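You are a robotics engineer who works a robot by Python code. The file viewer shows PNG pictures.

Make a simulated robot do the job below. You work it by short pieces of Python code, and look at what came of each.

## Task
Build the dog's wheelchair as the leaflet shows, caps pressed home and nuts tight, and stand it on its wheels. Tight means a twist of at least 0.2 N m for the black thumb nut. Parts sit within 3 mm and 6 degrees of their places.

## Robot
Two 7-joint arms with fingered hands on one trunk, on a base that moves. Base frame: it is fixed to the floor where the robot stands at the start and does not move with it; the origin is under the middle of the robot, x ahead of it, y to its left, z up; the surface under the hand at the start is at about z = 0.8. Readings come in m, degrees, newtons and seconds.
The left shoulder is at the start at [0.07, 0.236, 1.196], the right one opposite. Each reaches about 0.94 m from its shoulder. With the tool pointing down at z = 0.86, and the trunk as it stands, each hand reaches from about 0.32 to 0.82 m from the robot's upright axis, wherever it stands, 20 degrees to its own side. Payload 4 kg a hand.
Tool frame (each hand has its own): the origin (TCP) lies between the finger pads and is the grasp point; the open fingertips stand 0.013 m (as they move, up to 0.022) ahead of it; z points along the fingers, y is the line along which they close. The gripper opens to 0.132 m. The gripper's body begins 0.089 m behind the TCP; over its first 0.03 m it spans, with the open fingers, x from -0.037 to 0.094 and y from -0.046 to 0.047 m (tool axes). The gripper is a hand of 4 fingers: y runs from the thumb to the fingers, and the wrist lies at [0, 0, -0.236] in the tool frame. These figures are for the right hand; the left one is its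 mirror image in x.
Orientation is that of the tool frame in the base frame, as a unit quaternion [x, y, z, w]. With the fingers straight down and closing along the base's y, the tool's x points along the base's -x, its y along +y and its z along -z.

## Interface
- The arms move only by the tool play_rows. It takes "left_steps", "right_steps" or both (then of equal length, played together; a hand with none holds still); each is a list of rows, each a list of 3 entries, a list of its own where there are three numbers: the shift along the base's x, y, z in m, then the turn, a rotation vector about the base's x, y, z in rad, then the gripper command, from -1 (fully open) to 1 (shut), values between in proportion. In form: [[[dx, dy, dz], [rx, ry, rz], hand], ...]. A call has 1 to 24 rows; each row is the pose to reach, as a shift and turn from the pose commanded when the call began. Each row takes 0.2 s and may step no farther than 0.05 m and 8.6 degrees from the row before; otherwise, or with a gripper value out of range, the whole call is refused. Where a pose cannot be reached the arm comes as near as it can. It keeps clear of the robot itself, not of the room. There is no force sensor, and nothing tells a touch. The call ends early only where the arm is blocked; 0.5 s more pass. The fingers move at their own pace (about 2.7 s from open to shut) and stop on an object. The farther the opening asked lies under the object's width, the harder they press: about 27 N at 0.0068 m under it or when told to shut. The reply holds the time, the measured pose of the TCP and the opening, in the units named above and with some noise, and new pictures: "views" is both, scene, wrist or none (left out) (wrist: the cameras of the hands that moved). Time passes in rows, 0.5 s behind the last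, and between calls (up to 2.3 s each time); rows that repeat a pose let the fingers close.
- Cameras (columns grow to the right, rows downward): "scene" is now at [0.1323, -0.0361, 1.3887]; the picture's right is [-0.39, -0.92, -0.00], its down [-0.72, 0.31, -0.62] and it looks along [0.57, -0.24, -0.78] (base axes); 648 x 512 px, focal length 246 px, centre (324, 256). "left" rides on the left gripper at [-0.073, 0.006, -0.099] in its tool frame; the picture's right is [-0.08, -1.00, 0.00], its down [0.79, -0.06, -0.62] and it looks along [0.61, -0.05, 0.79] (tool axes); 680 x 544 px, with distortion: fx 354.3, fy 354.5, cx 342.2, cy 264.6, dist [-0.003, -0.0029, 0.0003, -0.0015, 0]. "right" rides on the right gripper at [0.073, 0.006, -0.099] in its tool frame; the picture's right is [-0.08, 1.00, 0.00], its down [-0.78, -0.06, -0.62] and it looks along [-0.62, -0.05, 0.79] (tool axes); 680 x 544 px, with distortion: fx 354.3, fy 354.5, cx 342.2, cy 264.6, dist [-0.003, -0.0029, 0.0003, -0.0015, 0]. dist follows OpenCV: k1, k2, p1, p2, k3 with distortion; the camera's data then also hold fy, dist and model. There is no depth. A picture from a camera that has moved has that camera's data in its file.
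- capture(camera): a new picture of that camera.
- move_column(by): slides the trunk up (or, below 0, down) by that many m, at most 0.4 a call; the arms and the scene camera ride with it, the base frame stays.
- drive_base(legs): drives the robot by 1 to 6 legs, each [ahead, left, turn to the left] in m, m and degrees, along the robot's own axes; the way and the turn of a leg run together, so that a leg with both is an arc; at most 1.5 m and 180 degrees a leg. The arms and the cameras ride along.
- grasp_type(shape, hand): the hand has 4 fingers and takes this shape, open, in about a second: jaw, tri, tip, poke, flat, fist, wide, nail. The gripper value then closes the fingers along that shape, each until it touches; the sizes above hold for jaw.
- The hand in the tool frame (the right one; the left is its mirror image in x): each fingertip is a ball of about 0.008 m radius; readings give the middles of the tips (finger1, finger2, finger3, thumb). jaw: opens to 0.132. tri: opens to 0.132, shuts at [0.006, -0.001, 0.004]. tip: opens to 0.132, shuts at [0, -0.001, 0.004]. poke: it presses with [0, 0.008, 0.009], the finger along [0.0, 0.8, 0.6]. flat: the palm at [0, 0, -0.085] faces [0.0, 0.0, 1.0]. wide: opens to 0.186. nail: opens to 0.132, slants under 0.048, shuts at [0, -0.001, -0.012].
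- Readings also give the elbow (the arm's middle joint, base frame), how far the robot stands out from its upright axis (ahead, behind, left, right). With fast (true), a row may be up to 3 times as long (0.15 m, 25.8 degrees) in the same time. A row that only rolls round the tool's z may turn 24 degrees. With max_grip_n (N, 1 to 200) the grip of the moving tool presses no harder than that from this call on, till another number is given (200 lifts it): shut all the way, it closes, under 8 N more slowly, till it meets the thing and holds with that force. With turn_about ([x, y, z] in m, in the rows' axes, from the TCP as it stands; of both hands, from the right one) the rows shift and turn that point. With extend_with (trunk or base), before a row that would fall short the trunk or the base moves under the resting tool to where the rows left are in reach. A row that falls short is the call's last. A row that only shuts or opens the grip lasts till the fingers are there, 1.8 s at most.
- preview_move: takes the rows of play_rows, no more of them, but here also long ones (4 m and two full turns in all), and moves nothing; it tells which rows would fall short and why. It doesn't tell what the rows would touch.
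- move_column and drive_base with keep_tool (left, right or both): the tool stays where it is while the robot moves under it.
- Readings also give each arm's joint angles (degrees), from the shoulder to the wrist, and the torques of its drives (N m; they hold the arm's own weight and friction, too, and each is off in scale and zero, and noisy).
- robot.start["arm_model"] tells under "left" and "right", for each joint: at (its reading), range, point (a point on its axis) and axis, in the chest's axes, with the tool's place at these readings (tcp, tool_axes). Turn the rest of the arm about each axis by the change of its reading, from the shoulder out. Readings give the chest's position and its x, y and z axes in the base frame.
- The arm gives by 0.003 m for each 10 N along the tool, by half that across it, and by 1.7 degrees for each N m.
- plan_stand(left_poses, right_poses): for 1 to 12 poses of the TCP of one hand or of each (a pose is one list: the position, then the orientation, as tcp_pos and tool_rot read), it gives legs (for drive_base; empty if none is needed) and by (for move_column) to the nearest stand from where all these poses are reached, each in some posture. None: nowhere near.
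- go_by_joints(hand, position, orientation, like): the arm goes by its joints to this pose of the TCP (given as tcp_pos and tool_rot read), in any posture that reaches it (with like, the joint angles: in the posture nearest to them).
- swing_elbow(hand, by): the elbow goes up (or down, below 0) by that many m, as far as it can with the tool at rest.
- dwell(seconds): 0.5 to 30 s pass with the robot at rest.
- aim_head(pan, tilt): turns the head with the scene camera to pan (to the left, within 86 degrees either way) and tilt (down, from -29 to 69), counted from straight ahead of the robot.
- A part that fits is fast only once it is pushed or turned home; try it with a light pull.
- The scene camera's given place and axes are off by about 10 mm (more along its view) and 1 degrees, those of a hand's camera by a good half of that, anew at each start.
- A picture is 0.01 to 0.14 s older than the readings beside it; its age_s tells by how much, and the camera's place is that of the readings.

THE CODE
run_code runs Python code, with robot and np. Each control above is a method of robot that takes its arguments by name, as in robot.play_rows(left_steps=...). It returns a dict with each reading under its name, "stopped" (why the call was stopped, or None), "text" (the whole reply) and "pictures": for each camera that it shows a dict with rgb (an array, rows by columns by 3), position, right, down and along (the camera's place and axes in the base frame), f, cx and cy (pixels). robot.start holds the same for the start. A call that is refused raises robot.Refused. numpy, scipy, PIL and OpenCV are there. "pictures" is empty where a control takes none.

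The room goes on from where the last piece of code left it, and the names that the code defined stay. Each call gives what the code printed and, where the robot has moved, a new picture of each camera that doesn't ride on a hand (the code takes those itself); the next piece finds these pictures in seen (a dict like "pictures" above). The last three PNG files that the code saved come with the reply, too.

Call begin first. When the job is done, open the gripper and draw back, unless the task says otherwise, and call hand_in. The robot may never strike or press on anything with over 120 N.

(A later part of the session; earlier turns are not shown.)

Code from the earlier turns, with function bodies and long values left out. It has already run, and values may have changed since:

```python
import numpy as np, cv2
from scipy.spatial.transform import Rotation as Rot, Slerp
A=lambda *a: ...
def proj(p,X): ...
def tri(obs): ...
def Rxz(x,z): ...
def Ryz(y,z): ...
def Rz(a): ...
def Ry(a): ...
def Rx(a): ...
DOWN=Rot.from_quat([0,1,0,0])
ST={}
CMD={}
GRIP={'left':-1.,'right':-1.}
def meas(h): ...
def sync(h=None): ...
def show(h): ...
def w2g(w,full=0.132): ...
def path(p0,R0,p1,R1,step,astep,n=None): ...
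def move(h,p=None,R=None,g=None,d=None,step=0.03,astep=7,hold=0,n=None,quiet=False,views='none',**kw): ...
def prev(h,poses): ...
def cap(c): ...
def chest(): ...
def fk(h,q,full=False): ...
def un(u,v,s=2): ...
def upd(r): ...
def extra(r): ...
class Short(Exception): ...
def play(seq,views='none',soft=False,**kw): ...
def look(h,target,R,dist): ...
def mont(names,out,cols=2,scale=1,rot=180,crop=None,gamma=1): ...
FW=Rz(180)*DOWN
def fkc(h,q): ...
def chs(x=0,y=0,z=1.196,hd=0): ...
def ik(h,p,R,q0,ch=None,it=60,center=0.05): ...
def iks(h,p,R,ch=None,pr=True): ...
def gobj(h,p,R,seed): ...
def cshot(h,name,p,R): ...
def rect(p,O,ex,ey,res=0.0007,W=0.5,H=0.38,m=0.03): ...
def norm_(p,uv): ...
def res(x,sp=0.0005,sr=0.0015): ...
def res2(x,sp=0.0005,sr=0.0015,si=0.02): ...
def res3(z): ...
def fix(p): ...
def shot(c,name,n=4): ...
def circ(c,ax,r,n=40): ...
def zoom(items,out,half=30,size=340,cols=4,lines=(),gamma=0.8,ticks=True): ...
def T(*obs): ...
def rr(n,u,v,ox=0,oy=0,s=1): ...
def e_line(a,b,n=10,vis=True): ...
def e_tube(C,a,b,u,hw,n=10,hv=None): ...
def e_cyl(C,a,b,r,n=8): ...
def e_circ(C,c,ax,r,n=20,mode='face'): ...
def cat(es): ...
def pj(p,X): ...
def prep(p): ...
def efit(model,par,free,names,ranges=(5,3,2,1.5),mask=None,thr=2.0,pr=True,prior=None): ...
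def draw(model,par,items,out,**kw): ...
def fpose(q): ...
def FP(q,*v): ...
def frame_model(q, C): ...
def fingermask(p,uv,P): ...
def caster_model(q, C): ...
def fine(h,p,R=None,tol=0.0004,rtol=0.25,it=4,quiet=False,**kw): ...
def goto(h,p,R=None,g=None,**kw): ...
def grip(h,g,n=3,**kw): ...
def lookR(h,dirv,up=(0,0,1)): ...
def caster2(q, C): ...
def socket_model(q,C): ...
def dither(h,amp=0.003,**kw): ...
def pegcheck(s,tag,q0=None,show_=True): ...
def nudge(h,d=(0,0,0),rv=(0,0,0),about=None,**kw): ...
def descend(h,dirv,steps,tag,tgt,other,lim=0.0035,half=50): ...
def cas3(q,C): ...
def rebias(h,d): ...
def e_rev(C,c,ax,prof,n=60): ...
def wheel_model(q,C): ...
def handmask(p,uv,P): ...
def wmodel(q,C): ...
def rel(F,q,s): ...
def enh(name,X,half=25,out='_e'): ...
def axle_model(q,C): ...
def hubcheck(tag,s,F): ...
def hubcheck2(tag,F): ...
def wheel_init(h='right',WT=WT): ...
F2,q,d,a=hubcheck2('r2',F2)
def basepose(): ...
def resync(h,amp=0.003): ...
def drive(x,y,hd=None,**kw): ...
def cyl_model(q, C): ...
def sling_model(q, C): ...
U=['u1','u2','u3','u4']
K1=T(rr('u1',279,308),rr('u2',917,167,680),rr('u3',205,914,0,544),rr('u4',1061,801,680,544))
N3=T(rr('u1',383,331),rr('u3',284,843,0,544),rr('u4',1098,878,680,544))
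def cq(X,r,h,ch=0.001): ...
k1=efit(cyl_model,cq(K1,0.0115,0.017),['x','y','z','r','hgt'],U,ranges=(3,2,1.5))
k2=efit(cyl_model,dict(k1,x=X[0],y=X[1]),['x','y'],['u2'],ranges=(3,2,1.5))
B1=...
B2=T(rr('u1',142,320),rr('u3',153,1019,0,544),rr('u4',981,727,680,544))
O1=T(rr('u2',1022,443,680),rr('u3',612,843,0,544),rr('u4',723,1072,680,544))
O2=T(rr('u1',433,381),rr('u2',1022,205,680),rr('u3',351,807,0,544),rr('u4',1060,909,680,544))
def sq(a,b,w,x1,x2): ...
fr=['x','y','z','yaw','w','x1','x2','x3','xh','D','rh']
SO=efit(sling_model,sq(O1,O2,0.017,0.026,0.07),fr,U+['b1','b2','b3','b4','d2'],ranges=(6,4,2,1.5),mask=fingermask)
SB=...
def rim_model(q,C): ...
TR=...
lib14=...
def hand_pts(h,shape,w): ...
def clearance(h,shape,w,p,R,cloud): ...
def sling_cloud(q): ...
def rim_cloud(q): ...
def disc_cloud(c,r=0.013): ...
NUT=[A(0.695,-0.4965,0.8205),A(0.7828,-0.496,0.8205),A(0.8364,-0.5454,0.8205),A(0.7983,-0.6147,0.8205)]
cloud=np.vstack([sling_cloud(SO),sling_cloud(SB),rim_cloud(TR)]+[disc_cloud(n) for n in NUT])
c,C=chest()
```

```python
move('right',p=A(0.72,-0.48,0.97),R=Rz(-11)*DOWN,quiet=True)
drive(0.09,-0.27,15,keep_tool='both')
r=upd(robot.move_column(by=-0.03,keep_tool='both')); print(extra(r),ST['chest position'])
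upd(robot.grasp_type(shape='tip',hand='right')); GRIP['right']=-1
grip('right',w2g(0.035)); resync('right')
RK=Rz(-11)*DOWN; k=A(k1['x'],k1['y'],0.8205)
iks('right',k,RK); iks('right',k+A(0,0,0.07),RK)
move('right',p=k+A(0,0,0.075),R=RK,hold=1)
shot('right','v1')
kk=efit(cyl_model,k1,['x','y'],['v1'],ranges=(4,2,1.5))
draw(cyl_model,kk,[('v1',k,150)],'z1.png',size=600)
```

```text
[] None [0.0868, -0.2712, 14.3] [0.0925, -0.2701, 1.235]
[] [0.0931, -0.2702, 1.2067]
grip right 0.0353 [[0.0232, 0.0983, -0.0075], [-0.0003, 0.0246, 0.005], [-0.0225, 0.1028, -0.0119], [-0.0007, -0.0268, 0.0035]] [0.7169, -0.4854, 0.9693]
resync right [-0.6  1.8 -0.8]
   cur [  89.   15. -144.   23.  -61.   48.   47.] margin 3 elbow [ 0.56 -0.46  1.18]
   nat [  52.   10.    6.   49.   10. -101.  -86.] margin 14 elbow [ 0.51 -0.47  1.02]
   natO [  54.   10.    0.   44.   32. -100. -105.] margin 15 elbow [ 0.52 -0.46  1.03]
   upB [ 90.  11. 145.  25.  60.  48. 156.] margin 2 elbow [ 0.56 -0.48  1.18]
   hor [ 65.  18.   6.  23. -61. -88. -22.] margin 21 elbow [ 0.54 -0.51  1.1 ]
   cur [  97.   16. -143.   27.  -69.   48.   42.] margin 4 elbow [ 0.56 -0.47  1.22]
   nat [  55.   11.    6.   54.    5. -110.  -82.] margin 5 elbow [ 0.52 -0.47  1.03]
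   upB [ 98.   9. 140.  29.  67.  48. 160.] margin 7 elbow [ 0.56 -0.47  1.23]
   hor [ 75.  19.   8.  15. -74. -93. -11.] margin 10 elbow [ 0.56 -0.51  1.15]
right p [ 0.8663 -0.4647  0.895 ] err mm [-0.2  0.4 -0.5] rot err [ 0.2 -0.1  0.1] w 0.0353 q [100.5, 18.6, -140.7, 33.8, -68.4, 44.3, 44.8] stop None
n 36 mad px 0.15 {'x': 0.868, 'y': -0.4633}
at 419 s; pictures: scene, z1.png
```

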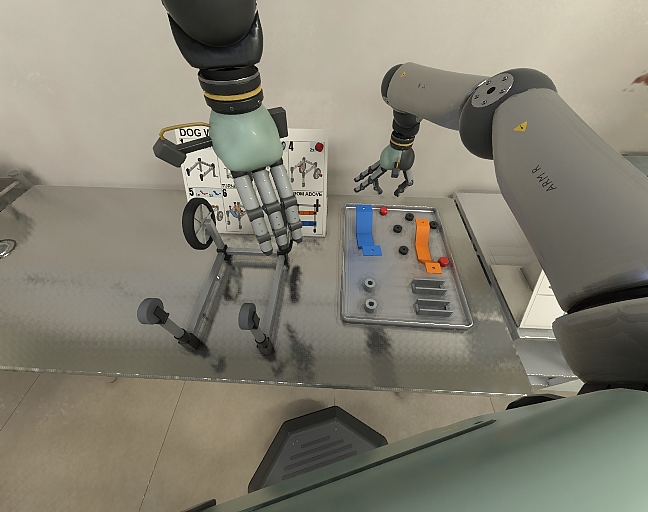

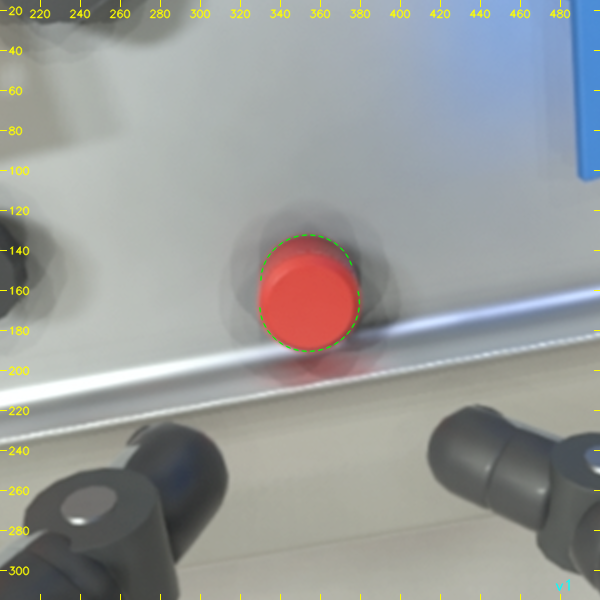

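```python
def inhand(h,q,tag,free=('x','y'),ranges=(5,3,1.5),show_=True,model=None,mask=None):
    model=model or cyl_model
    shot(h,tag);q=efit(model,q,list(free),[tag],ranges=ranges,pr=False,mask=mask);m,Rm=meas(h)
    d=Rm.inv().apply(FP(q,0,0,0)-m);print(tag,'origin in tool frame mm',np.round(d*1000,1),'world',FP(q,0,0,0))
    if show_: draw(model,q,[(tag,m,130)],'z1.png',size=600)
    return q,d
k=A(0.8675,-0.4632,0.8205)+RK.apply(A(0,0.001,0))
move('right',p=k+A(0,0,0.025),step=0.01,hold=1)
kk,d=inhand('right',kk,'v2')
corr=RK.apply(A(d[0],d[1]+0.001,0))
move('right',d=corr*0.8+A(0,0,-0.025),step=0.005,hold=1)
kk,d=inhand('right',kk,'v3'); print(ST['right_joint torques'])
```

```text
right p [ 0.8672 -0.4632  0.8451] err mm [-0.5 -1.  -0.4] rot err [ 0.2 -0.1  0.1] w 0.0353 q [94.8, 17.8, -139.8, 30.7, -64.3, 42.9, 46.5] stop None
v2 origin in tool frame mm [ 0.5 -2.1 40.5] world [ 0.8664 -0.465   0.8046]
right p [ 0.8678 -0.4647  0.8206] err mm [ 0.7 -1.7  0.1] rot err [ 0.2 -0.   0.1] w 0.0353 q [91.3, 16.4, -141.8, 27.0, -61.3, 44.9, 47.6] stop None
v3 origin in tool frame mm [ 0.6  0.1 16. ] world [ 0.8673 -0.4645  0.8046]
[25.96, -0.35, 1.09, -6.84, 0.0, 0.16, 0.15]
at 423 s; pictures: scene, z1.png
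```

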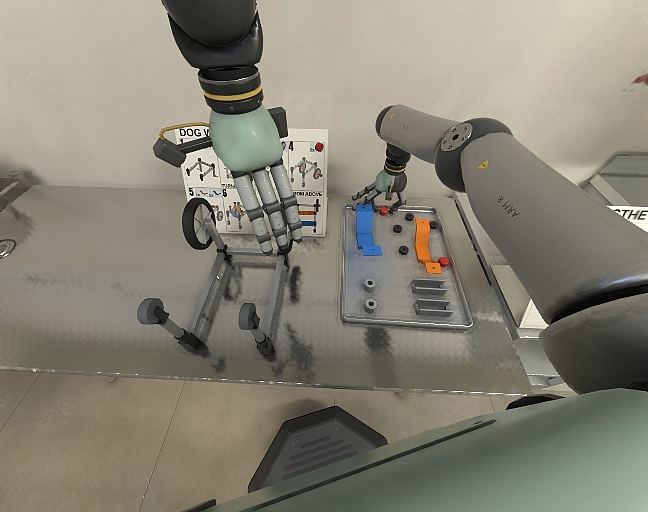

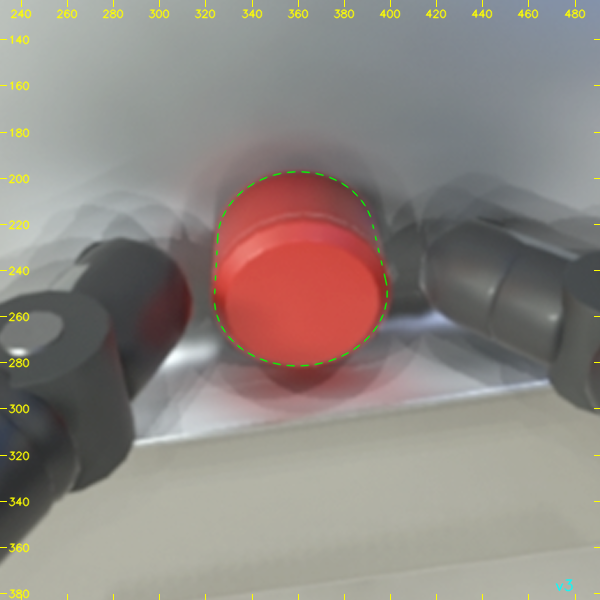

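```python
k1b=efit(cyl_model,dict(kk,ch=0.0015),['x','y','z','r','hgt'],['v1','v2','v3','u1','u3','u4'],ranges=(3,2,1.5))
k1c=efit(cyl_model,dict(k1b),['x','y','r','hgt'],['v3'],ranges=(3,2,1.5))
grip('right',1.0,max_grip_n=15)
move('right',d=A(0,0,0.02),step=0.004,quiet=True); move('right',d=A(-0.01,0,0.06),step=0.015,quiet=True)
shot('right','v4'); zoom([('v3',(350,240),100),('v4',(350,240),100)],'z1.png',size=600)
```

```text
n 237 mad px 0.56 {'x': 0.8667, 'y': -0.4648, 'z': 0.8043, 'r': 0.0125, 'hgt': 0.0184}
n 46 mad px 0.2 {'x': 0.8677, 'y': -0.4645, 'r': 0.0129, 'hgt': 0.0173}
grip right 0.023 [[0.0227, 0.0816, 0.0015], [0.0, 0.0186, 0.0031], [-0.0229, 0.0864, -0.0006], [0.0002, -0.019, 0.0024]] [0.868, -0.4643, 0.8208]
at 428 s; pictures: scene, z1.png
```

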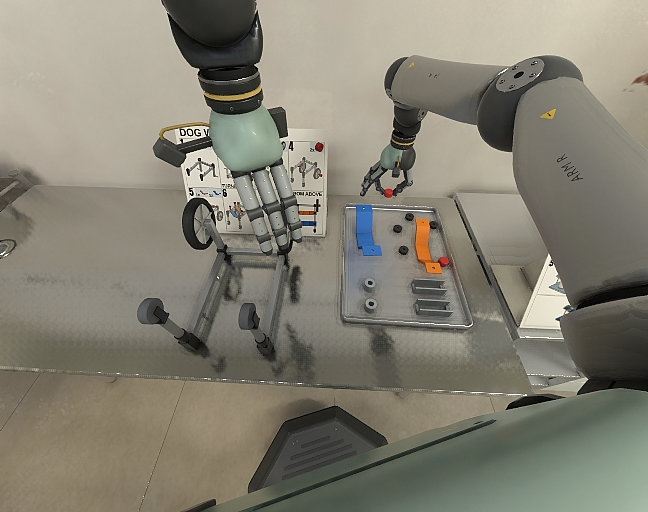

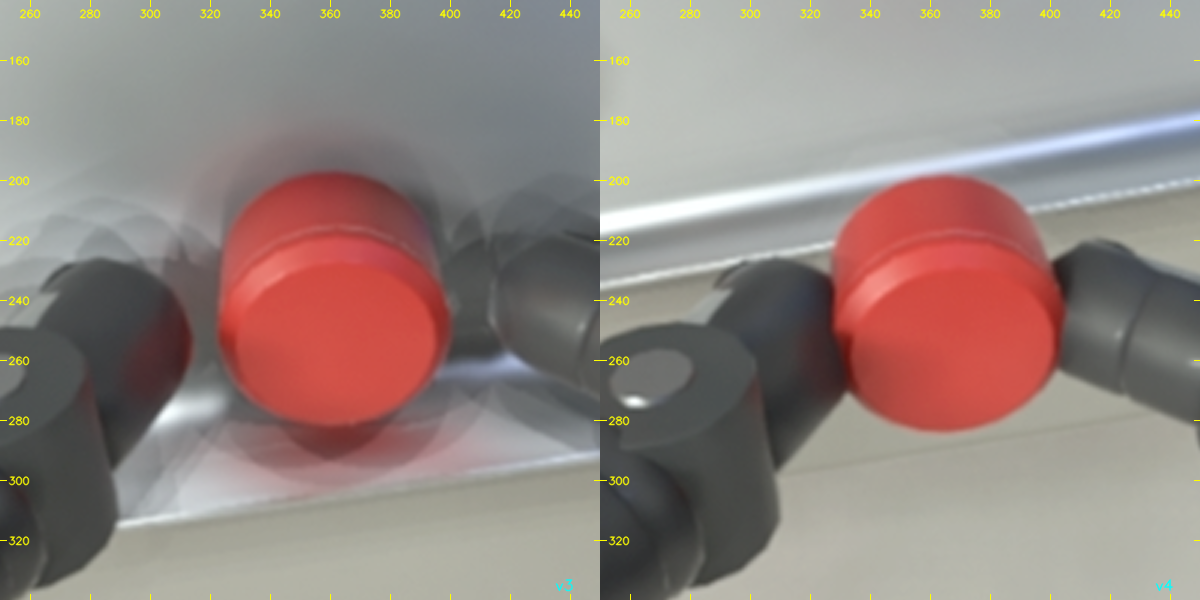

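```python
print(ST['right_fingertips'])
move('right',p=A(0.75,-0.46,0.97),quiet=True)
RK2=Rz(-90)*DOWN
move('right',p=A(0.50,-0.40,0.95),R=Rz(-30)*DOWN,quiet=True)
PK=A(0.42,-0.36,0.8)
iks('right',PK+A(0,0,0.017),Rz(-10)*DOWN); iks('left',PK+A(0,0,0.017),FW);iks('left',PK+A(0,0,0.017),Rz(-60)*FW)
print(ST['right_fingertips'])
```

```text
[[0.0226, 0.0776, 0.0028], [0.0, 0.0186, 0.0031], [-0.0227, 0.0782, 0.0031], [0.0002, -0.019, 0.0024]]
   cur [  98.   38. -119.  143.  -70.  -15.  125.] margin 1 elbow [ 0.54 -0.59  1.23]
   cur [  96.  -21. -108.   96.  -70.    3.  103.] margin 2 elbow [ 0.44 -0.1   1.23]
   cur [  96.  -21. -108.   96.  -70.    3.   43.] margin 2 elbow [ 0.44 -0.09  1.23]
[[0.0226, 0.0776, 0.0028], [0.0, 0.0186, 0.0031], [-0.0227, 0.0782, 0.0031], [0.0, -0.0183, 0.0027]]
at 431 s; pictures: scene
```

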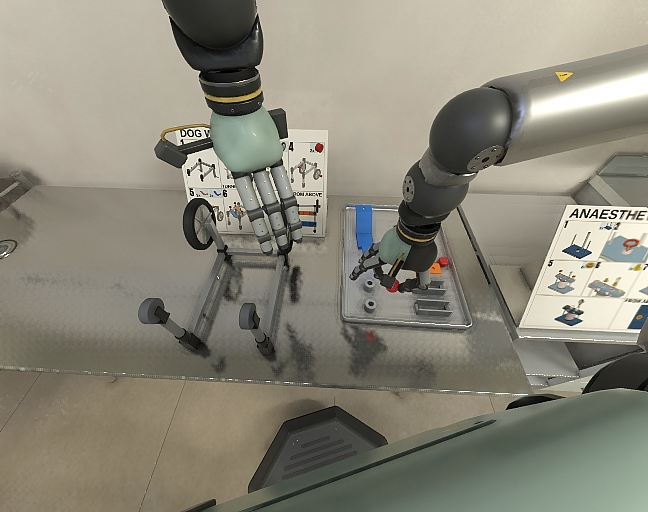

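```python
PK=A(0.50,-0.245,0.8); RK2=Rz(85)*DOWN
iks('right',PK+A(0,0,0.017),RK2); iks('left',PK+A(0,0,0.017),Rz(85)*FW);iks('left',PK+A(0,0,0.017),Rz(40)*FW)
move('left',p=A(0.50,0.08,1.10),quiet=True)
move('right',p=A(0.52,-0.33,0.95),R=RK2,quiet=True)
move('right',p=PK+A(0,0,0.06),quiet=True)
move('right',p=PK+A(0,0,0.022),step=0.01,hold=1)
for i in range(3):
    move('right',d=A(0,0,-0.002),step=0.002); print(ST['right_joint torques'])
shot('right','v5'); zoom([('v4',(350,240),100),('v5',(350,240),100)],'z1.png',size=600)
```

```text
cur [  99.   22. -116.  118.  -66.   -3.   24.] margin 18 elbow [ 0.56 -0.5   1.25]
   cur [  98.   -4. -113.   99.  -66.    5.  173.] margin 18 elbow [0.44 0.01 1.24]
   cur [  98.   -4. -113.   99.  -66.    5.  128.] margin 18 elbow [0.44 0.01 1.24]
right p [ 0.4979 -0.2459  0.8212] err mm [-2.1 -0.9 -0.8] rot err [-0.2  0.1 -0.3] w 0.0229 q [105.9, 18.6, -122.4, 120.3, -59.3, -0.1, 27.0] stop None
right p [ 0.4982 -0.2466  0.8204] err mm [-1.8 -1.6  0.4] rot err [-0.2  0.  -0.3] w 0.0229 q [105.7, 18.6, -122.6, 120.3, -59.2, -0.4, 27.0] stop None
[17.44, 0.16, 6.44, -1.58, -0.02, 0.01, 0.07]
right p [ 0.4969 -0.247   0.8195] err mm [-3.1 -2.   1.5] rot err [-0.2  0.  -0.3] w 0.0229 q [105.4, 18.4, -122.6, 120.1, -59.1, -0.5, 26.9] stop None
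[17.27, 0.42, 6.39, -1.45, -0.02, 0.02, 0.07]
right p [ 0.4989 -0.2447  0.8178] err mm [-1.1  0.3  1.8] rot err [-0.2  0.  -0.3] w 0.0229 q [105.2, 18.4, -122.8, 119.9, -59.0, -0.7, 26.7] stop None
[17.28, 1.28, 6.4, -1.58, 0.0, 0.05, 0.06]
at 443 s; pictures: scene, z1.png
```

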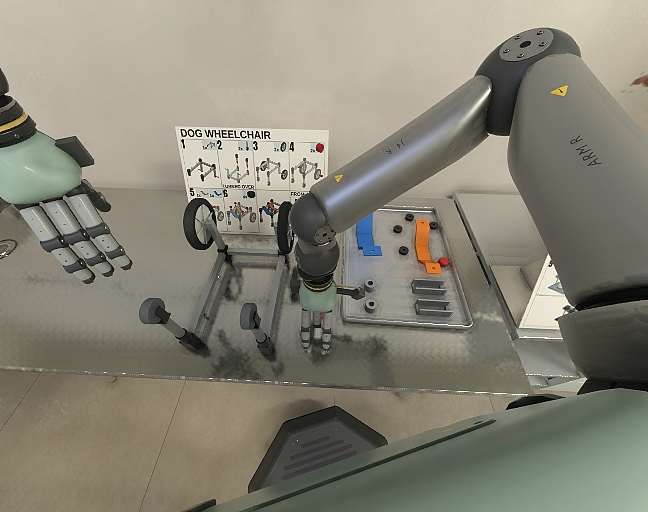

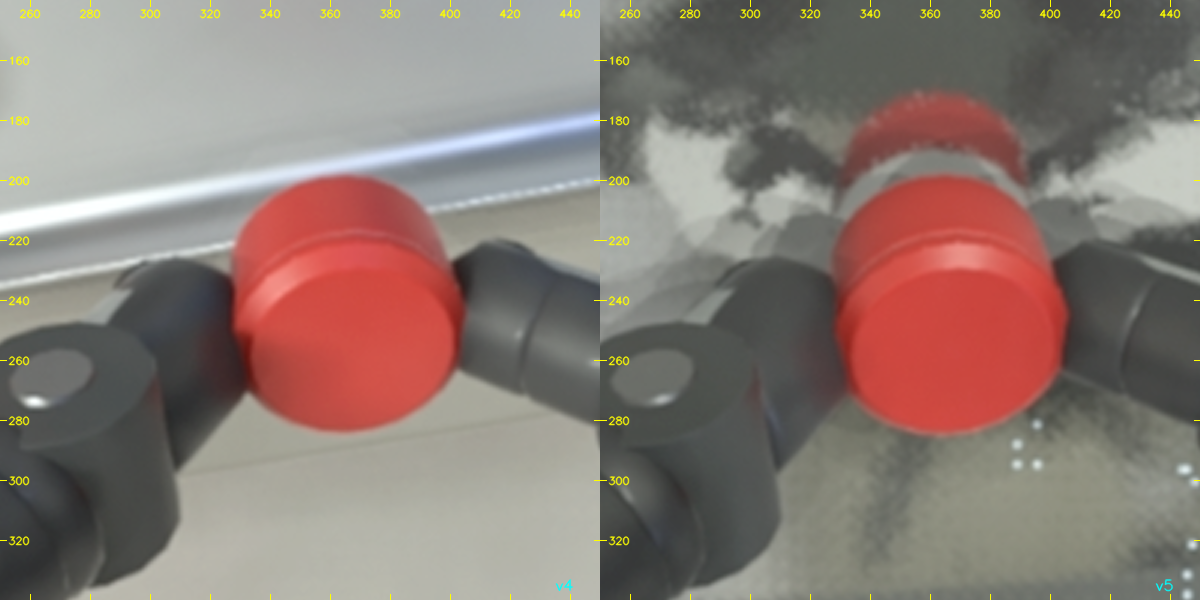

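```python
its=[]
for i in range(2):
    move('right',d=A(0,0,-0.0015),step=0.002); print(ST['right_joint torques']); shot('right','w%d'%i); its.append(('w%d'%i,(360,230),70))
zoom(its,'z1.png',size=500)
```

```text
right p [ 0.4988 -0.2472  0.8165] err mm [-1.2 -2.2  2. ] rot err [-0.2  0.  -0.3] w 0.0229 q [105.2, 18.4, -122.8, 119.9, -59.0, -0.8, 26.7] stop None
[17.17, 1.21, 6.18, -1.45, -0.02, -0.01, 0.1]
right p [ 0.4989 -0.2482  0.8142] err mm [-1.1 -3.2  1.2] rot err [-0.2  0.  -0.3] w 0.0229 q [104.9, 18.5, -123.0, 119.7, -58.9, -0.9, 26.4] stop None
[17.34, 0.41, 6.39, -1.39, -0.04, -0.04, 0.07]
at 444 s; pictures: scene, z1.png
```

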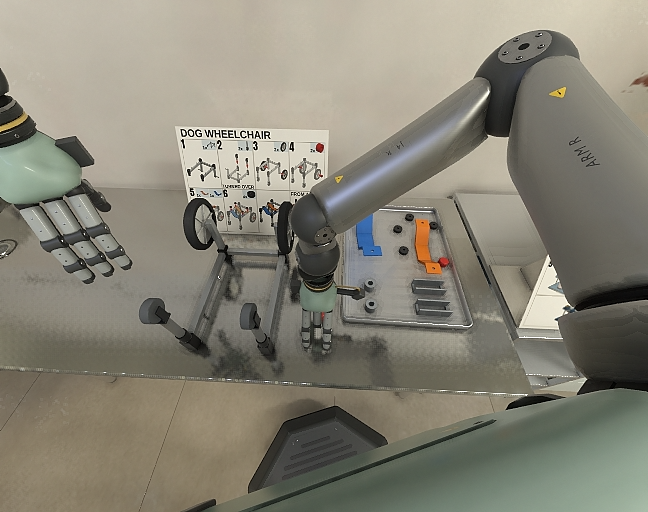

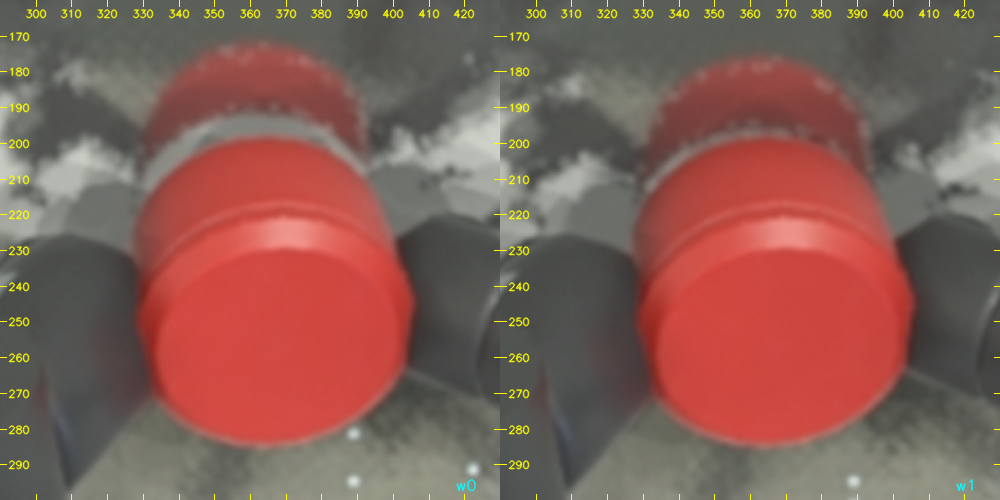

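```python
move('right',d=A(0,0,-0.001),quiet=True)
grip('right',w2g(0.036))
move('right',d=A(0,0,0.05),step=0.01,quiet=True)
CAP=dict(k1b,r=0.0127,hgt=0.018,ch=0.0013)
kL,d=inhand('right',dict(CAP,x=0.4985,y=-0.247,z=0.7975),'w2')
move('right',p=A(0.54,-0.33,0.96),quiet=True)
RK=Rz(-101)*DOWN
move('right',p=A(0.62,-0.52,0.96),R=Rz(-10)*DOWN,quiet=True)
k=A(k2['x'],k2['y'],0.8195)+RK.apply(A(0,0.001,0))
move('right',p=k+A(0,0,0.08),R=RK,hold=1)
kk,d=inhand('right',dict(CAP,x=k2['x'],y=k2['y']),'w3')
```

```text
grip right 0.0305 [[0.023, 0.0986, -0.0088], [-0.0004, 0.016, 0.003], [-0.0231, 0.0983, -0.0089], [0.0005, -0.0236, 0.0021]] [0.4994, -0.2462, 0.814]
w2 origin in tool frame mm [ 1.2 -0.6 66.3] world [ 0.4998 -0.2479  0.7975]
right p [ 0.6527 -0.6034  0.8989] err mm [-0.5 -1.2 -0.6] rot err [ 0.3 -0.  -0. ] w 0.0348 q [121.5, 71.0, -128.9, 103.0, -78.9, 7.6, 144.9] stop None
w3 origin in tool frame mm [ 2.3 -0.4 94.6] world [ 0.6528 -0.6005  0.8043]
at 456 s; pictures: scene, z1.png
```

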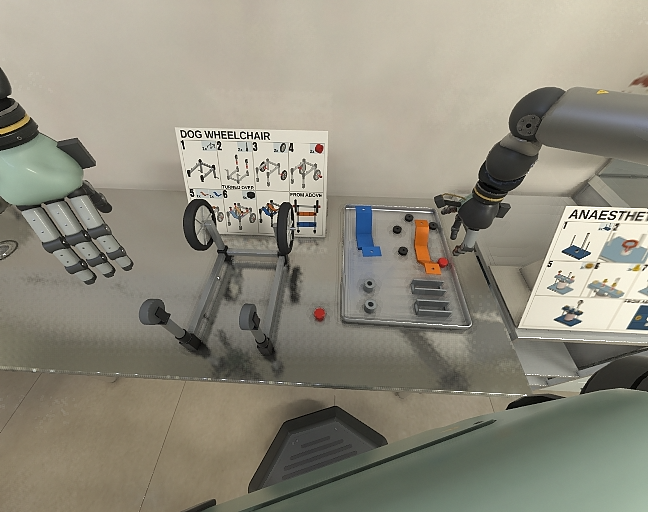

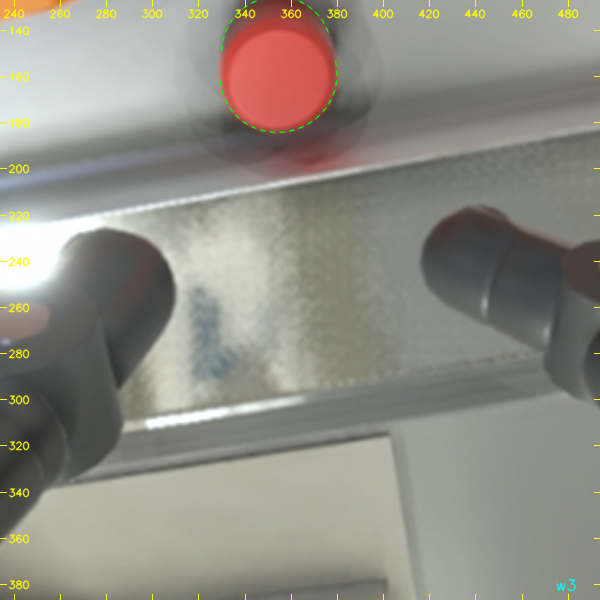

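```python
def servo_down(h,q,R,zs,tag,yoff=0.001,model=None,gain=0.8):
    for i,z in enumerate(zs):
        q,d=inhand(h,q,tag+str(i),show_=False,model=model)
        corr=R.apply(A(d[0],d[1]+yoff,0))*gain;p=CMD[h][0]
        move(h,p=A(p[0]+corr[0],p[1]+corr[1],z),step=0.007,hold=1,quiet=True)
    return inhand(h,q,tag,model=model)
kk,d=servo_down('right',kk,RK,[0.845,0.8195],'w4')
grip('right',w2g(0.016),n=4,max_grip_n=25)
shot('right','w5')
zoom([('w4',(350,240),120),('w5',(350,240),120)],'z1.png',size=600)
```

```text
w40 origin in tool frame mm [ 2.3 -0.4 94.6] world [ 0.6528 -0.6005  0.8043]
w41 origin in tool frame mm [ 2.1 -0.6 41.2] world [ 0.6528 -0.6003  0.8043]
w4 origin in tool frame mm [-2.3 -0.  15.9] world [ 0.6537 -0.6015  0.8043]
grip right 0.0203 [[0.0226, 0.0815, 0.0033], [-0.0007, 0.0175, 0.0047], [-0.0232, 0.0881, -0.0011], [-0.0003, -0.019, 0.0029]] [0.6533, -0.6001, 0.8188]
at 461 s; pictures: scene, z1.png
```

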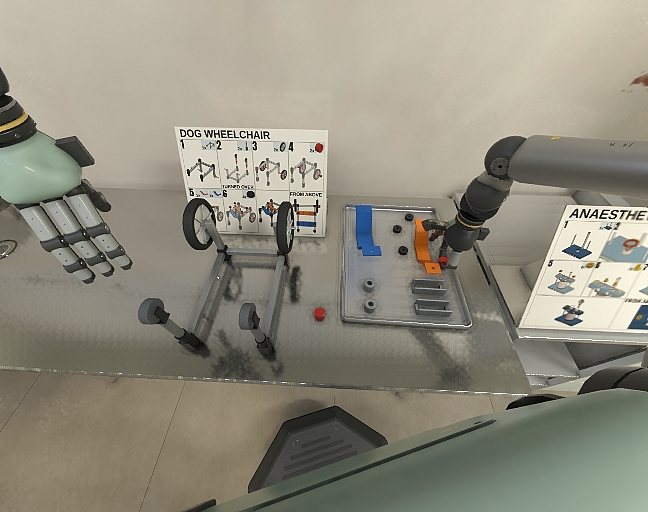

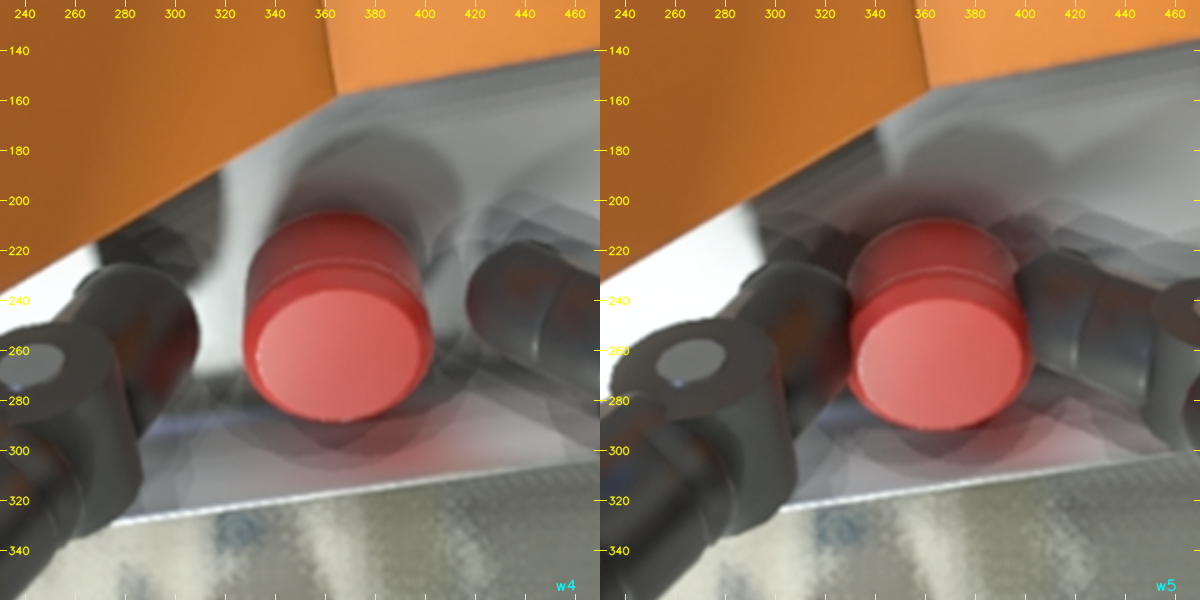

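```python
grip('right',w2g(0.036),n=5)
RK=Rz(-105)*DOWN
move('right',R=RK,hold=1)
kk,d=inhand('right',kk,'w6',show_=False)
move('right',d=RK.apply(A(d[0],d[1]+0.001,0))*0.8,step=0.001,hold=1)
kk,d=inhand('right',kk,'w7')
```

```text
grip right 0.0364 [[0.0237, 0.1014, -0.0112], [-0.0002, 0.0265, 0.0053], [-0.023, 0.1029, -0.0123], [-0.0001, -0.0277, 0.0041]] [0.6544, -0.6002, 0.8198]
right p [ 0.6544 -0.6003  0.82  ] err mm [-0.3 -1.4  0.5] rot err [0.1 0.2 0.2] w 0.0364 q [107.1, 69.7, -125.4, 99.9, -69.9, 2.7, 148.0] stop None
w6 origin in tool frame mm [-1.5 -0.1 15.7] world [ 0.6539 -0.6017  0.8043]
right p [ 0.6534 -0.6016  0.8206] err mm [-1.7 -1.3  1.1] rot err [0.3 0.2 0.3] w 0.0364 q [107.1, 69.8, -125.4, 99.8, -69.9, 2.7, 147.7] stop None
w7 origin in tool frame mm [-0.9  0.2 16.3] world [ 0.6533 -0.6025  0.8043]
at 465 s; pictures: scene, z1.png
```

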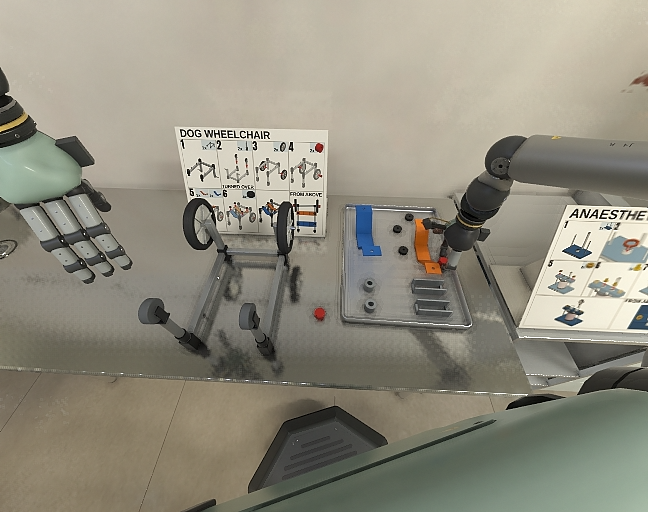

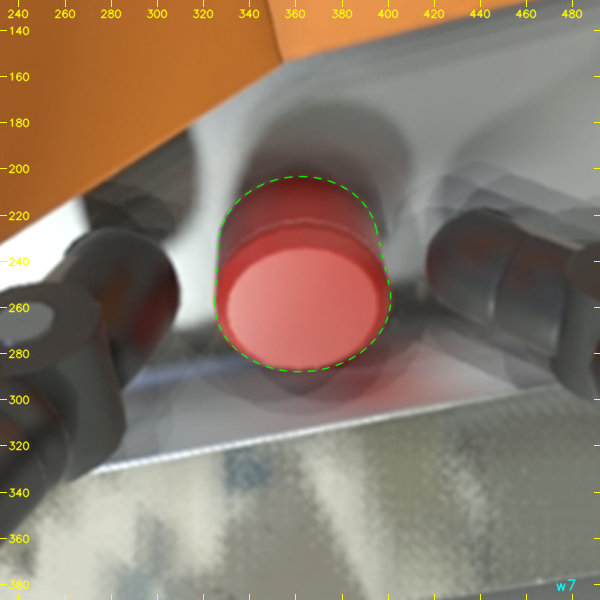

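```python
move('right',d=RK.apply(A(-0.001,0,0))+A(0,0,-0.0005),step=0.001,hold=1)
kk,d=inhand('right',kk,'w7',show_=False)
grip('right',1.0,n=3,max_grip_n=22)
kk,d=inhand('right',kk,'w8',show_=False)
move('right',d=A(0,0,0.02),step=0.004,quiet=True); move('right',d=A(0,0,0.07),step=0.015,quiet=True)
shot('right','w9'); print(ST['right_fingertips'])
zoom([(n,(350,240),100) for n in('w7','w8','w9')],'z1.png',size=500)
```

```text
right p [ 0.6547 -0.6033  0.8191] err mm [-0.1 -2.   0.1] rot err [0.3 0.2 0.3] w 0.0364 q [107.1, 70.0, -125.4, 99.6, -69.9, 2.7, 147.4] stop None
w7 origin in tool frame mm [-0.  -2.2 14.8] world [ 0.6525 -0.6027  0.8043]
grip right 0.0223 [[0.0227, 0.0827, 0.0011], [0.0, 0.0173, 0.0045], [-0.0223, 0.0839, 0.0007], [0.0007, -0.0188, 0.0032]] [0.6548, -0.6031, 0.8191]
w8 origin in tool frame mm [-1.3 -1.8 14.8] world [ 0.6527 -0.6038  0.8043]
[[0.0229, 0.0783, 0.0033], [0.0, 0.0173, 0.0045], [-0.0228, 0.0781, 0.0023], [0.0007, -0.0188, 0.0032]]
at 470 s; pictures: scene, z1.png
```

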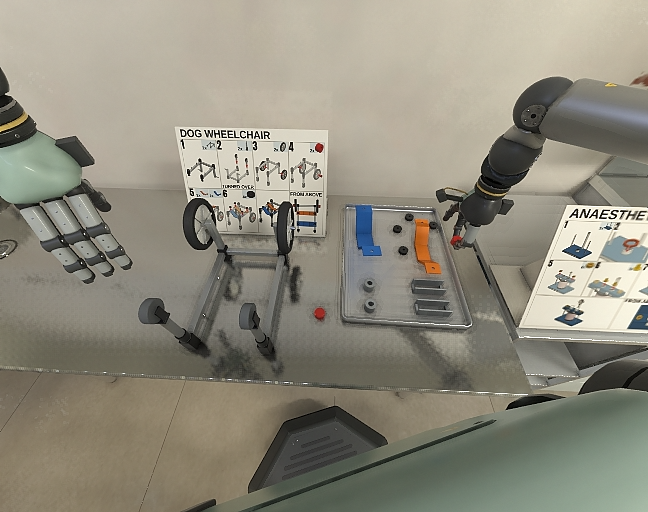

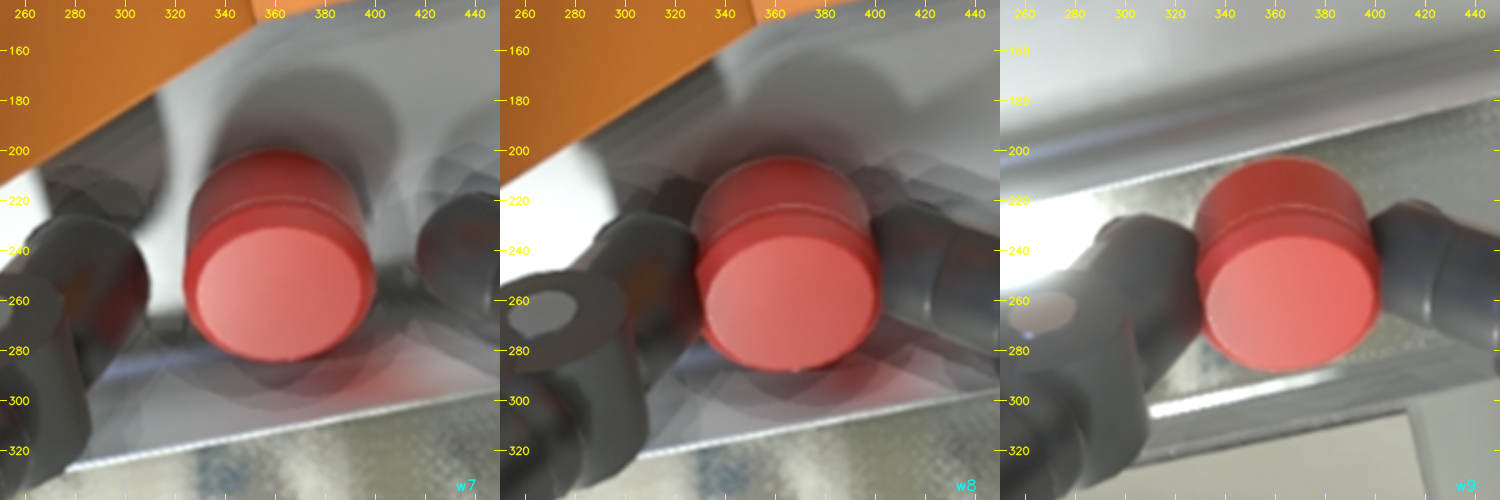

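```python
move('right',p=A(0.62,-0.55,1.02),R=Rz(-20)*DOWN,quiet=True)
upd(robot.grasp_type(shape='tip',hand='left')); GRIP['left']=-1
grip('left',w2g(0.036),n=3); resync('left')
RKl=Rz(-93)*FW
k=A(0.4998,-0.2479,0.8125)
move('left',p=A(0.52,-0.24,1.08),R=RKl,quiet=True)
move('left',p=k+A(0,0,0.08),step=0.02,hold=1)
kL,d=servo_down('left',kL,RKl,[0.84],'x1',gain=0.7)
```

```text
grip left 0.0351 [[-0.023, 0.1024, -0.0118], [0.0004, 0.0245, 0.0043], [0.0232, 0.1019, -0.0123], [0.0001, -0.0264, 0.0026]] [0.5011, 0.0796, 1.1017]
resync left [ 0.6 -0.5  0.7]
left p [ 0.5003 -0.2481  0.8929] err mm [ 0.5 -0.2  0.4] rot err [-0.4  0.1  0. ] w 0.0357 q [117.9, -5.9, -117.8, 105.5, -53.0, 18.9, 3.5] stop None
x10 origin in tool frame mm [-0.9 -1.  95.4] world [ 0.5012 -0.2479  0.7975]
x1 origin in tool frame mm [-1.1 -2.9 42.1] world [ 0.5008 -0.2465  0.7975]
at 488 s; pictures: scene, z1.png
```

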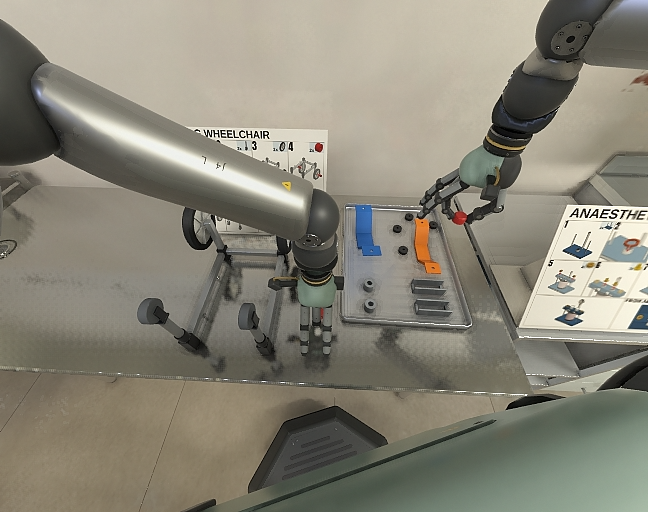

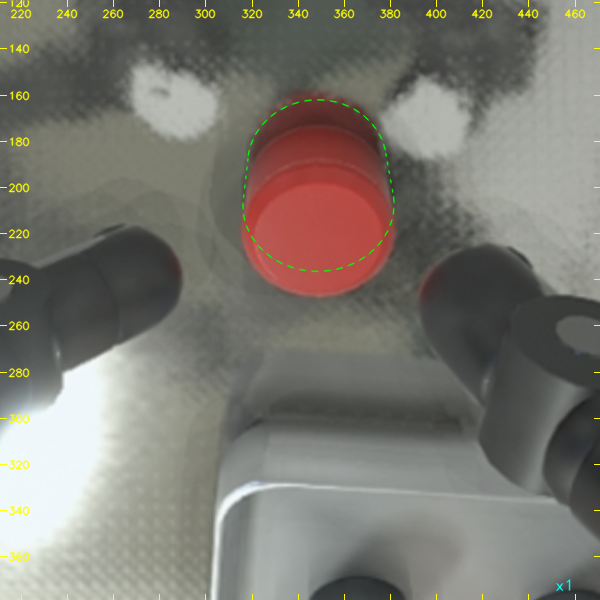

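```python
def cyl_top(q,C):
    es=cyl_model(q,C);return es[:2]+es[4:]
kL,d=inhand('left',dict(kL,y=kL['y']-0.0045),'x2',model=cyl_top)
```

```text
x2 origin in tool frame mm [ 4.6 -3.6 42.1] world [ 0.5012 -0.2521  0.7975]
at 488 s; pictures: z1.png
```

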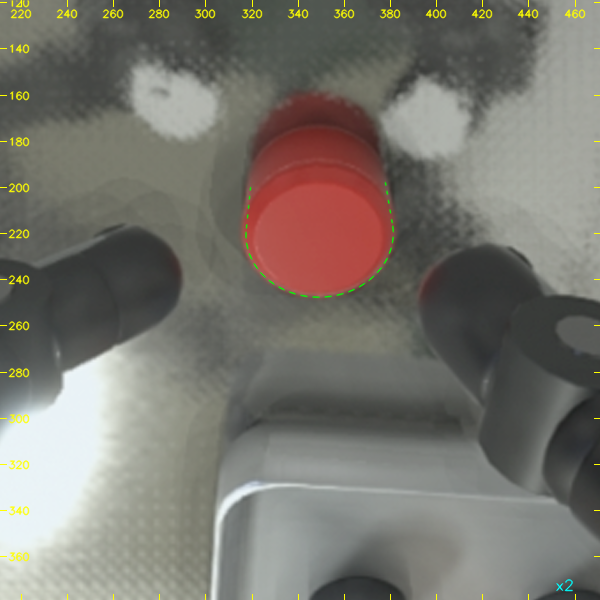

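```python
q=efit(cyl_top,kL,['x','y','z'],['w2','x2','x10'],ranges=(6,3,1.5))
draw(cyl_top,q,[('w2',FP(q,0,0,0),60),('x2',FP(q,0,0,0),60),('x10',FP(q,0,0,0),60)],'z2.png',size=450)
kL=q
move('left',p=FP(q,0,0,0)+A(0,0,0.016)+RKl.apply(A(0,0.001,0)),step=0.005,hold=1)
kL,d=inhand('left',kL,'x3',model=cyl_top)
```

```text
n 62 mad px 0.21 {'x': 0.5009, 'y': -0.2495, 'z': 0.8011}
left p [ 0.4966 -0.2482  0.8177] err mm [-3.3  1.3  0.6] rot err [-0.4  0.1  0. ] w 0.0357 q [109.7, -9.4, -124.2, 102.3, -49.4, 11.5, 2.6] stop None
x3 origin in tool frame mm [-1.6 -3.6 16.6] world [ 0.5002 -0.2469  0.8011]
at 490 s; pictures: scene, z2.png, z1.png
```

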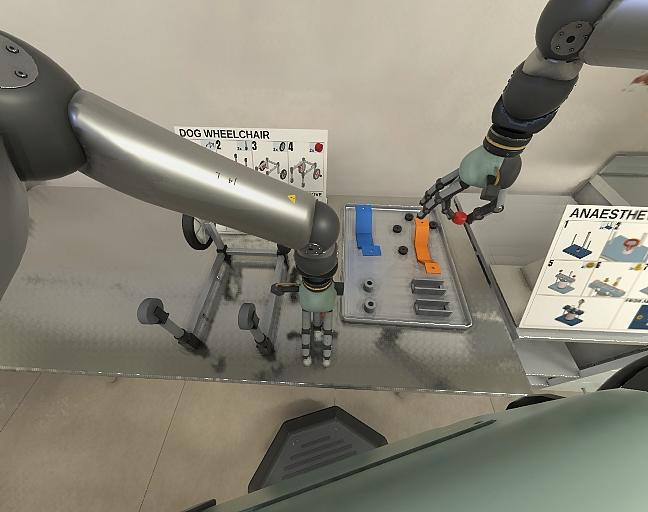

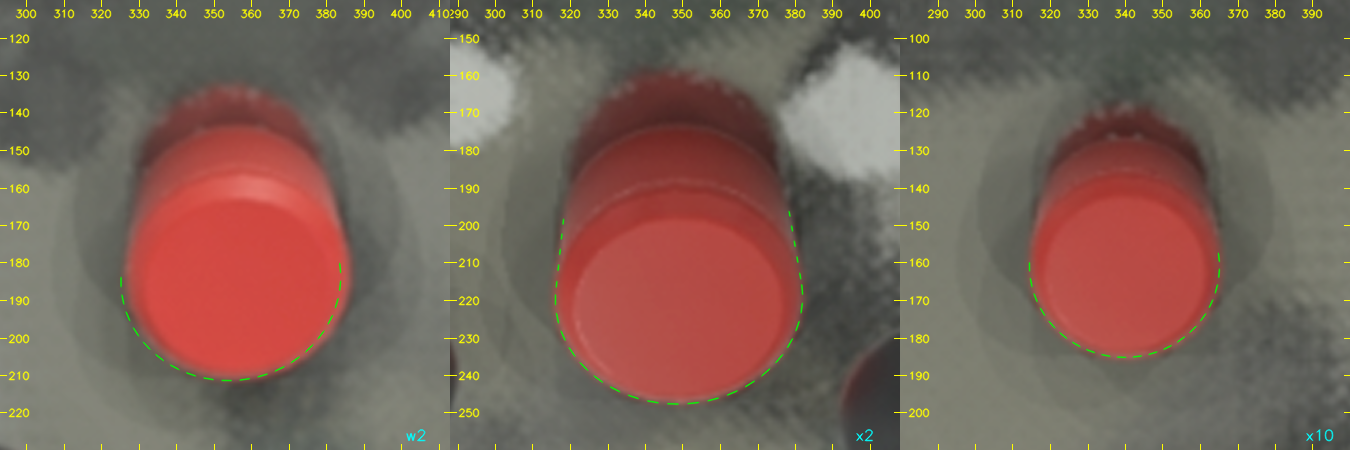

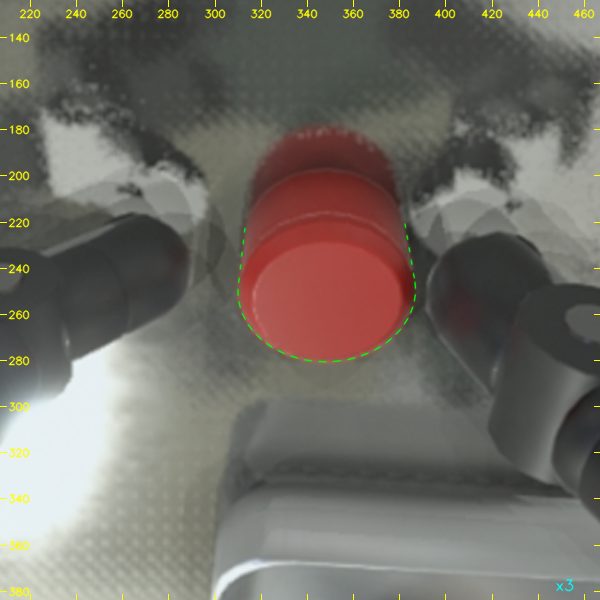

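```python
move('left',d=RKl.apply(A(-0.0005,-0.002,0))+A(0,0,-0.0015),step=0.001,hold=1)
kL,d=inhand('left',kL,'x4',model=cyl_top,show_=False)
grip('left',1.0,n=3,max_grip_n=22)
move('left',d=A(0,0,0.02),step=0.004,quiet=True); shot('left','x5'); move('left',d=A(0,0,0.25),step=0.02,quiet=True)
shot('left','x6'); print(ST['left_fingertips'])
zoom([(n,(350,240),100) for n in('x4','x5','x6')],'z1.png',size=500)
```

```text
left p [ 0.5028 -0.2477  0.8147] err mm [ 0.9  1.4 -0.9] rot err [-0.4 -0.1  0. ] w 0.0357 q [108.5, -9.2, -123.9, 101.1, -50.3, 11.2, 1.4] stop None
x4 origin in tool frame mm [-0.5  2.  13.6] world [ 0.5008 -0.2472  0.8011]
grip left 0.0227 [[-0.0228, 0.0861, 0.001], [0.0004, 0.016, 0.0041], [0.0236, 0.086, 0.0003], [-0.0008, -0.019, 0.0019]] [0.5027, -0.2478, 0.8147]
[[-0.0228, 0.0795, 0.0022], [0.0004, 0.016, 0.0041], [0.0224, 0.0794, 0.0025], [-0.0008, -0.019, 0.0019]]
at 497 s; pictures: scene, z1.png
```

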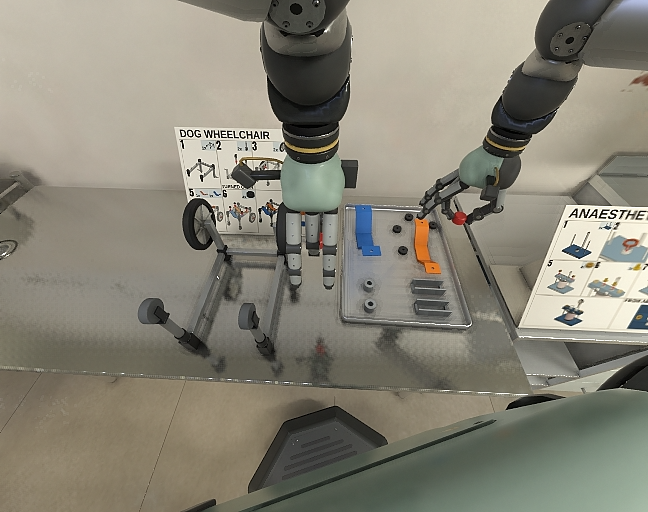

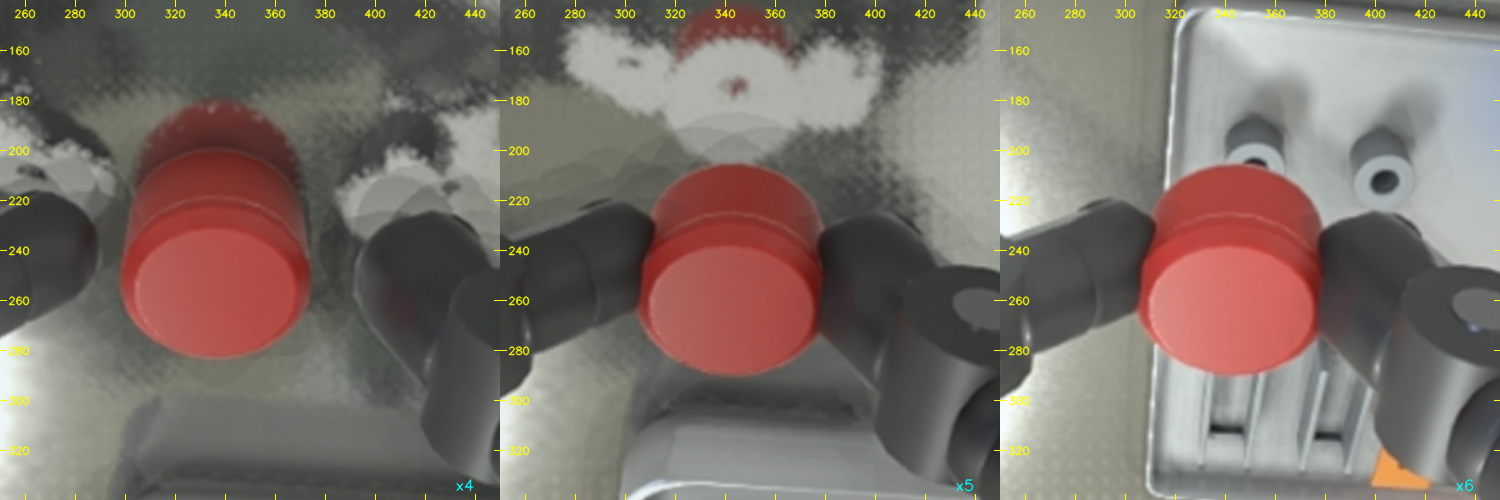

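```python
move('left',p=A(0.50,-0.05,1.09),quiet=True)
move('right',p=A(0.62,-0.50,1.07),quiet=True)
drive(0.085,-0.05,-3.2)
r=upd(robot.move_column(by=0.04,keep_tool='both')); print(extra(r),ST['chest position'])
resync('left');resync('right')
Yf=Rz(-3.0).apply(A(0,1,0));Xf=Rz(-3.0).apply(A(1,0,0))
RCr=Rxz(A(0,0,1),Yf); RCl=Rxz(A(0,0,-1),-Yf)
tipR=FP(F2,0,-0.131,F2['Ha']);tipL=FP(F2,0,0.131,F2['Ha']);print(tipR,tipL)
for roll in(0,45,90):
    print(roll);iks('right',tipR-Yf*0.03,Rot.from_rotvec(-Yf*roll,degrees=True)*RCr);iks('left',tipL+Yf*0.03,Rot.from_rotvec(-Yf*roll,degrees=True)*RCl)
```

```text
[] None [0.1225, -0.0522, -3.5] [0.1247, -0.0513, 1.2043]
[] [0.1248, -0.0514, 1.243]
resync left [-0.4 -1.3 -1.9]
resync right [ 0.3 -0.9  0.5]
[ 0.6708 -0.185   0.9384] [0.6849 0.0766 0.9384]
0
   cur [ 52.  51. -76.  76. -21.  65. 134.] margin 50 elbow [ 0.36 -0.55  1.1 ]
   upA [ 46.  48. -61.  72. -45.  62. 117.] margin 39 elbow [ 0.36 -0.54  1.08]
   cur [  62.   55. -101.   73.   21.   71.  163.] margin 44 elbow [0.42 0.44 1.13]
   upA [ 49.  52. -66.  69. -46.  69. 115.] margin 38 elbow [0.41 0.42 1.1 ]
45
   cur [ 58.  52. -89.  77.  -2.  66. 102.] margin 49 elbow [ 0.36 -0.56  1.12]
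   upA [ 52.  51. -76.  76. -21.  65.  89.] margin 50 elbow [ 0.36 -0.55  1.1 ]
   hor [ 46.  47. -60.  72. -47.  62.  71.] margin 37 elbow [ 0.36 -0.54  1.08]
   cur [ 49.  51. -65.  68. -47.  69.  69.] margin 37 elbow [0.41 0.42 1.1 ]
   upA [ 53.  55. -77.  73. -24.  71.  86.] margin 44 elbow [0.4  0.44 1.11]
90
   cur [ 60.  52. -94.  77.   5.  66.  61.] margin 49 elbow [ 0.37 -0.56  1.12]
   hor [ 46.  47. -60.  72. -46.  62.  26.] margin 38 elbow [ 0.36 -0.54  1.08]
   cur [ 49.  52. -66.  69. -44.  69.  26.] margin 40 elbow [0.41 0.43 1.1 ]
   upA [ 57.  56. -88.  74.  -2.  72.  56.] margin 43 elbow [0.41 0.44 1.12]
at 510 s; pictures: scene
```

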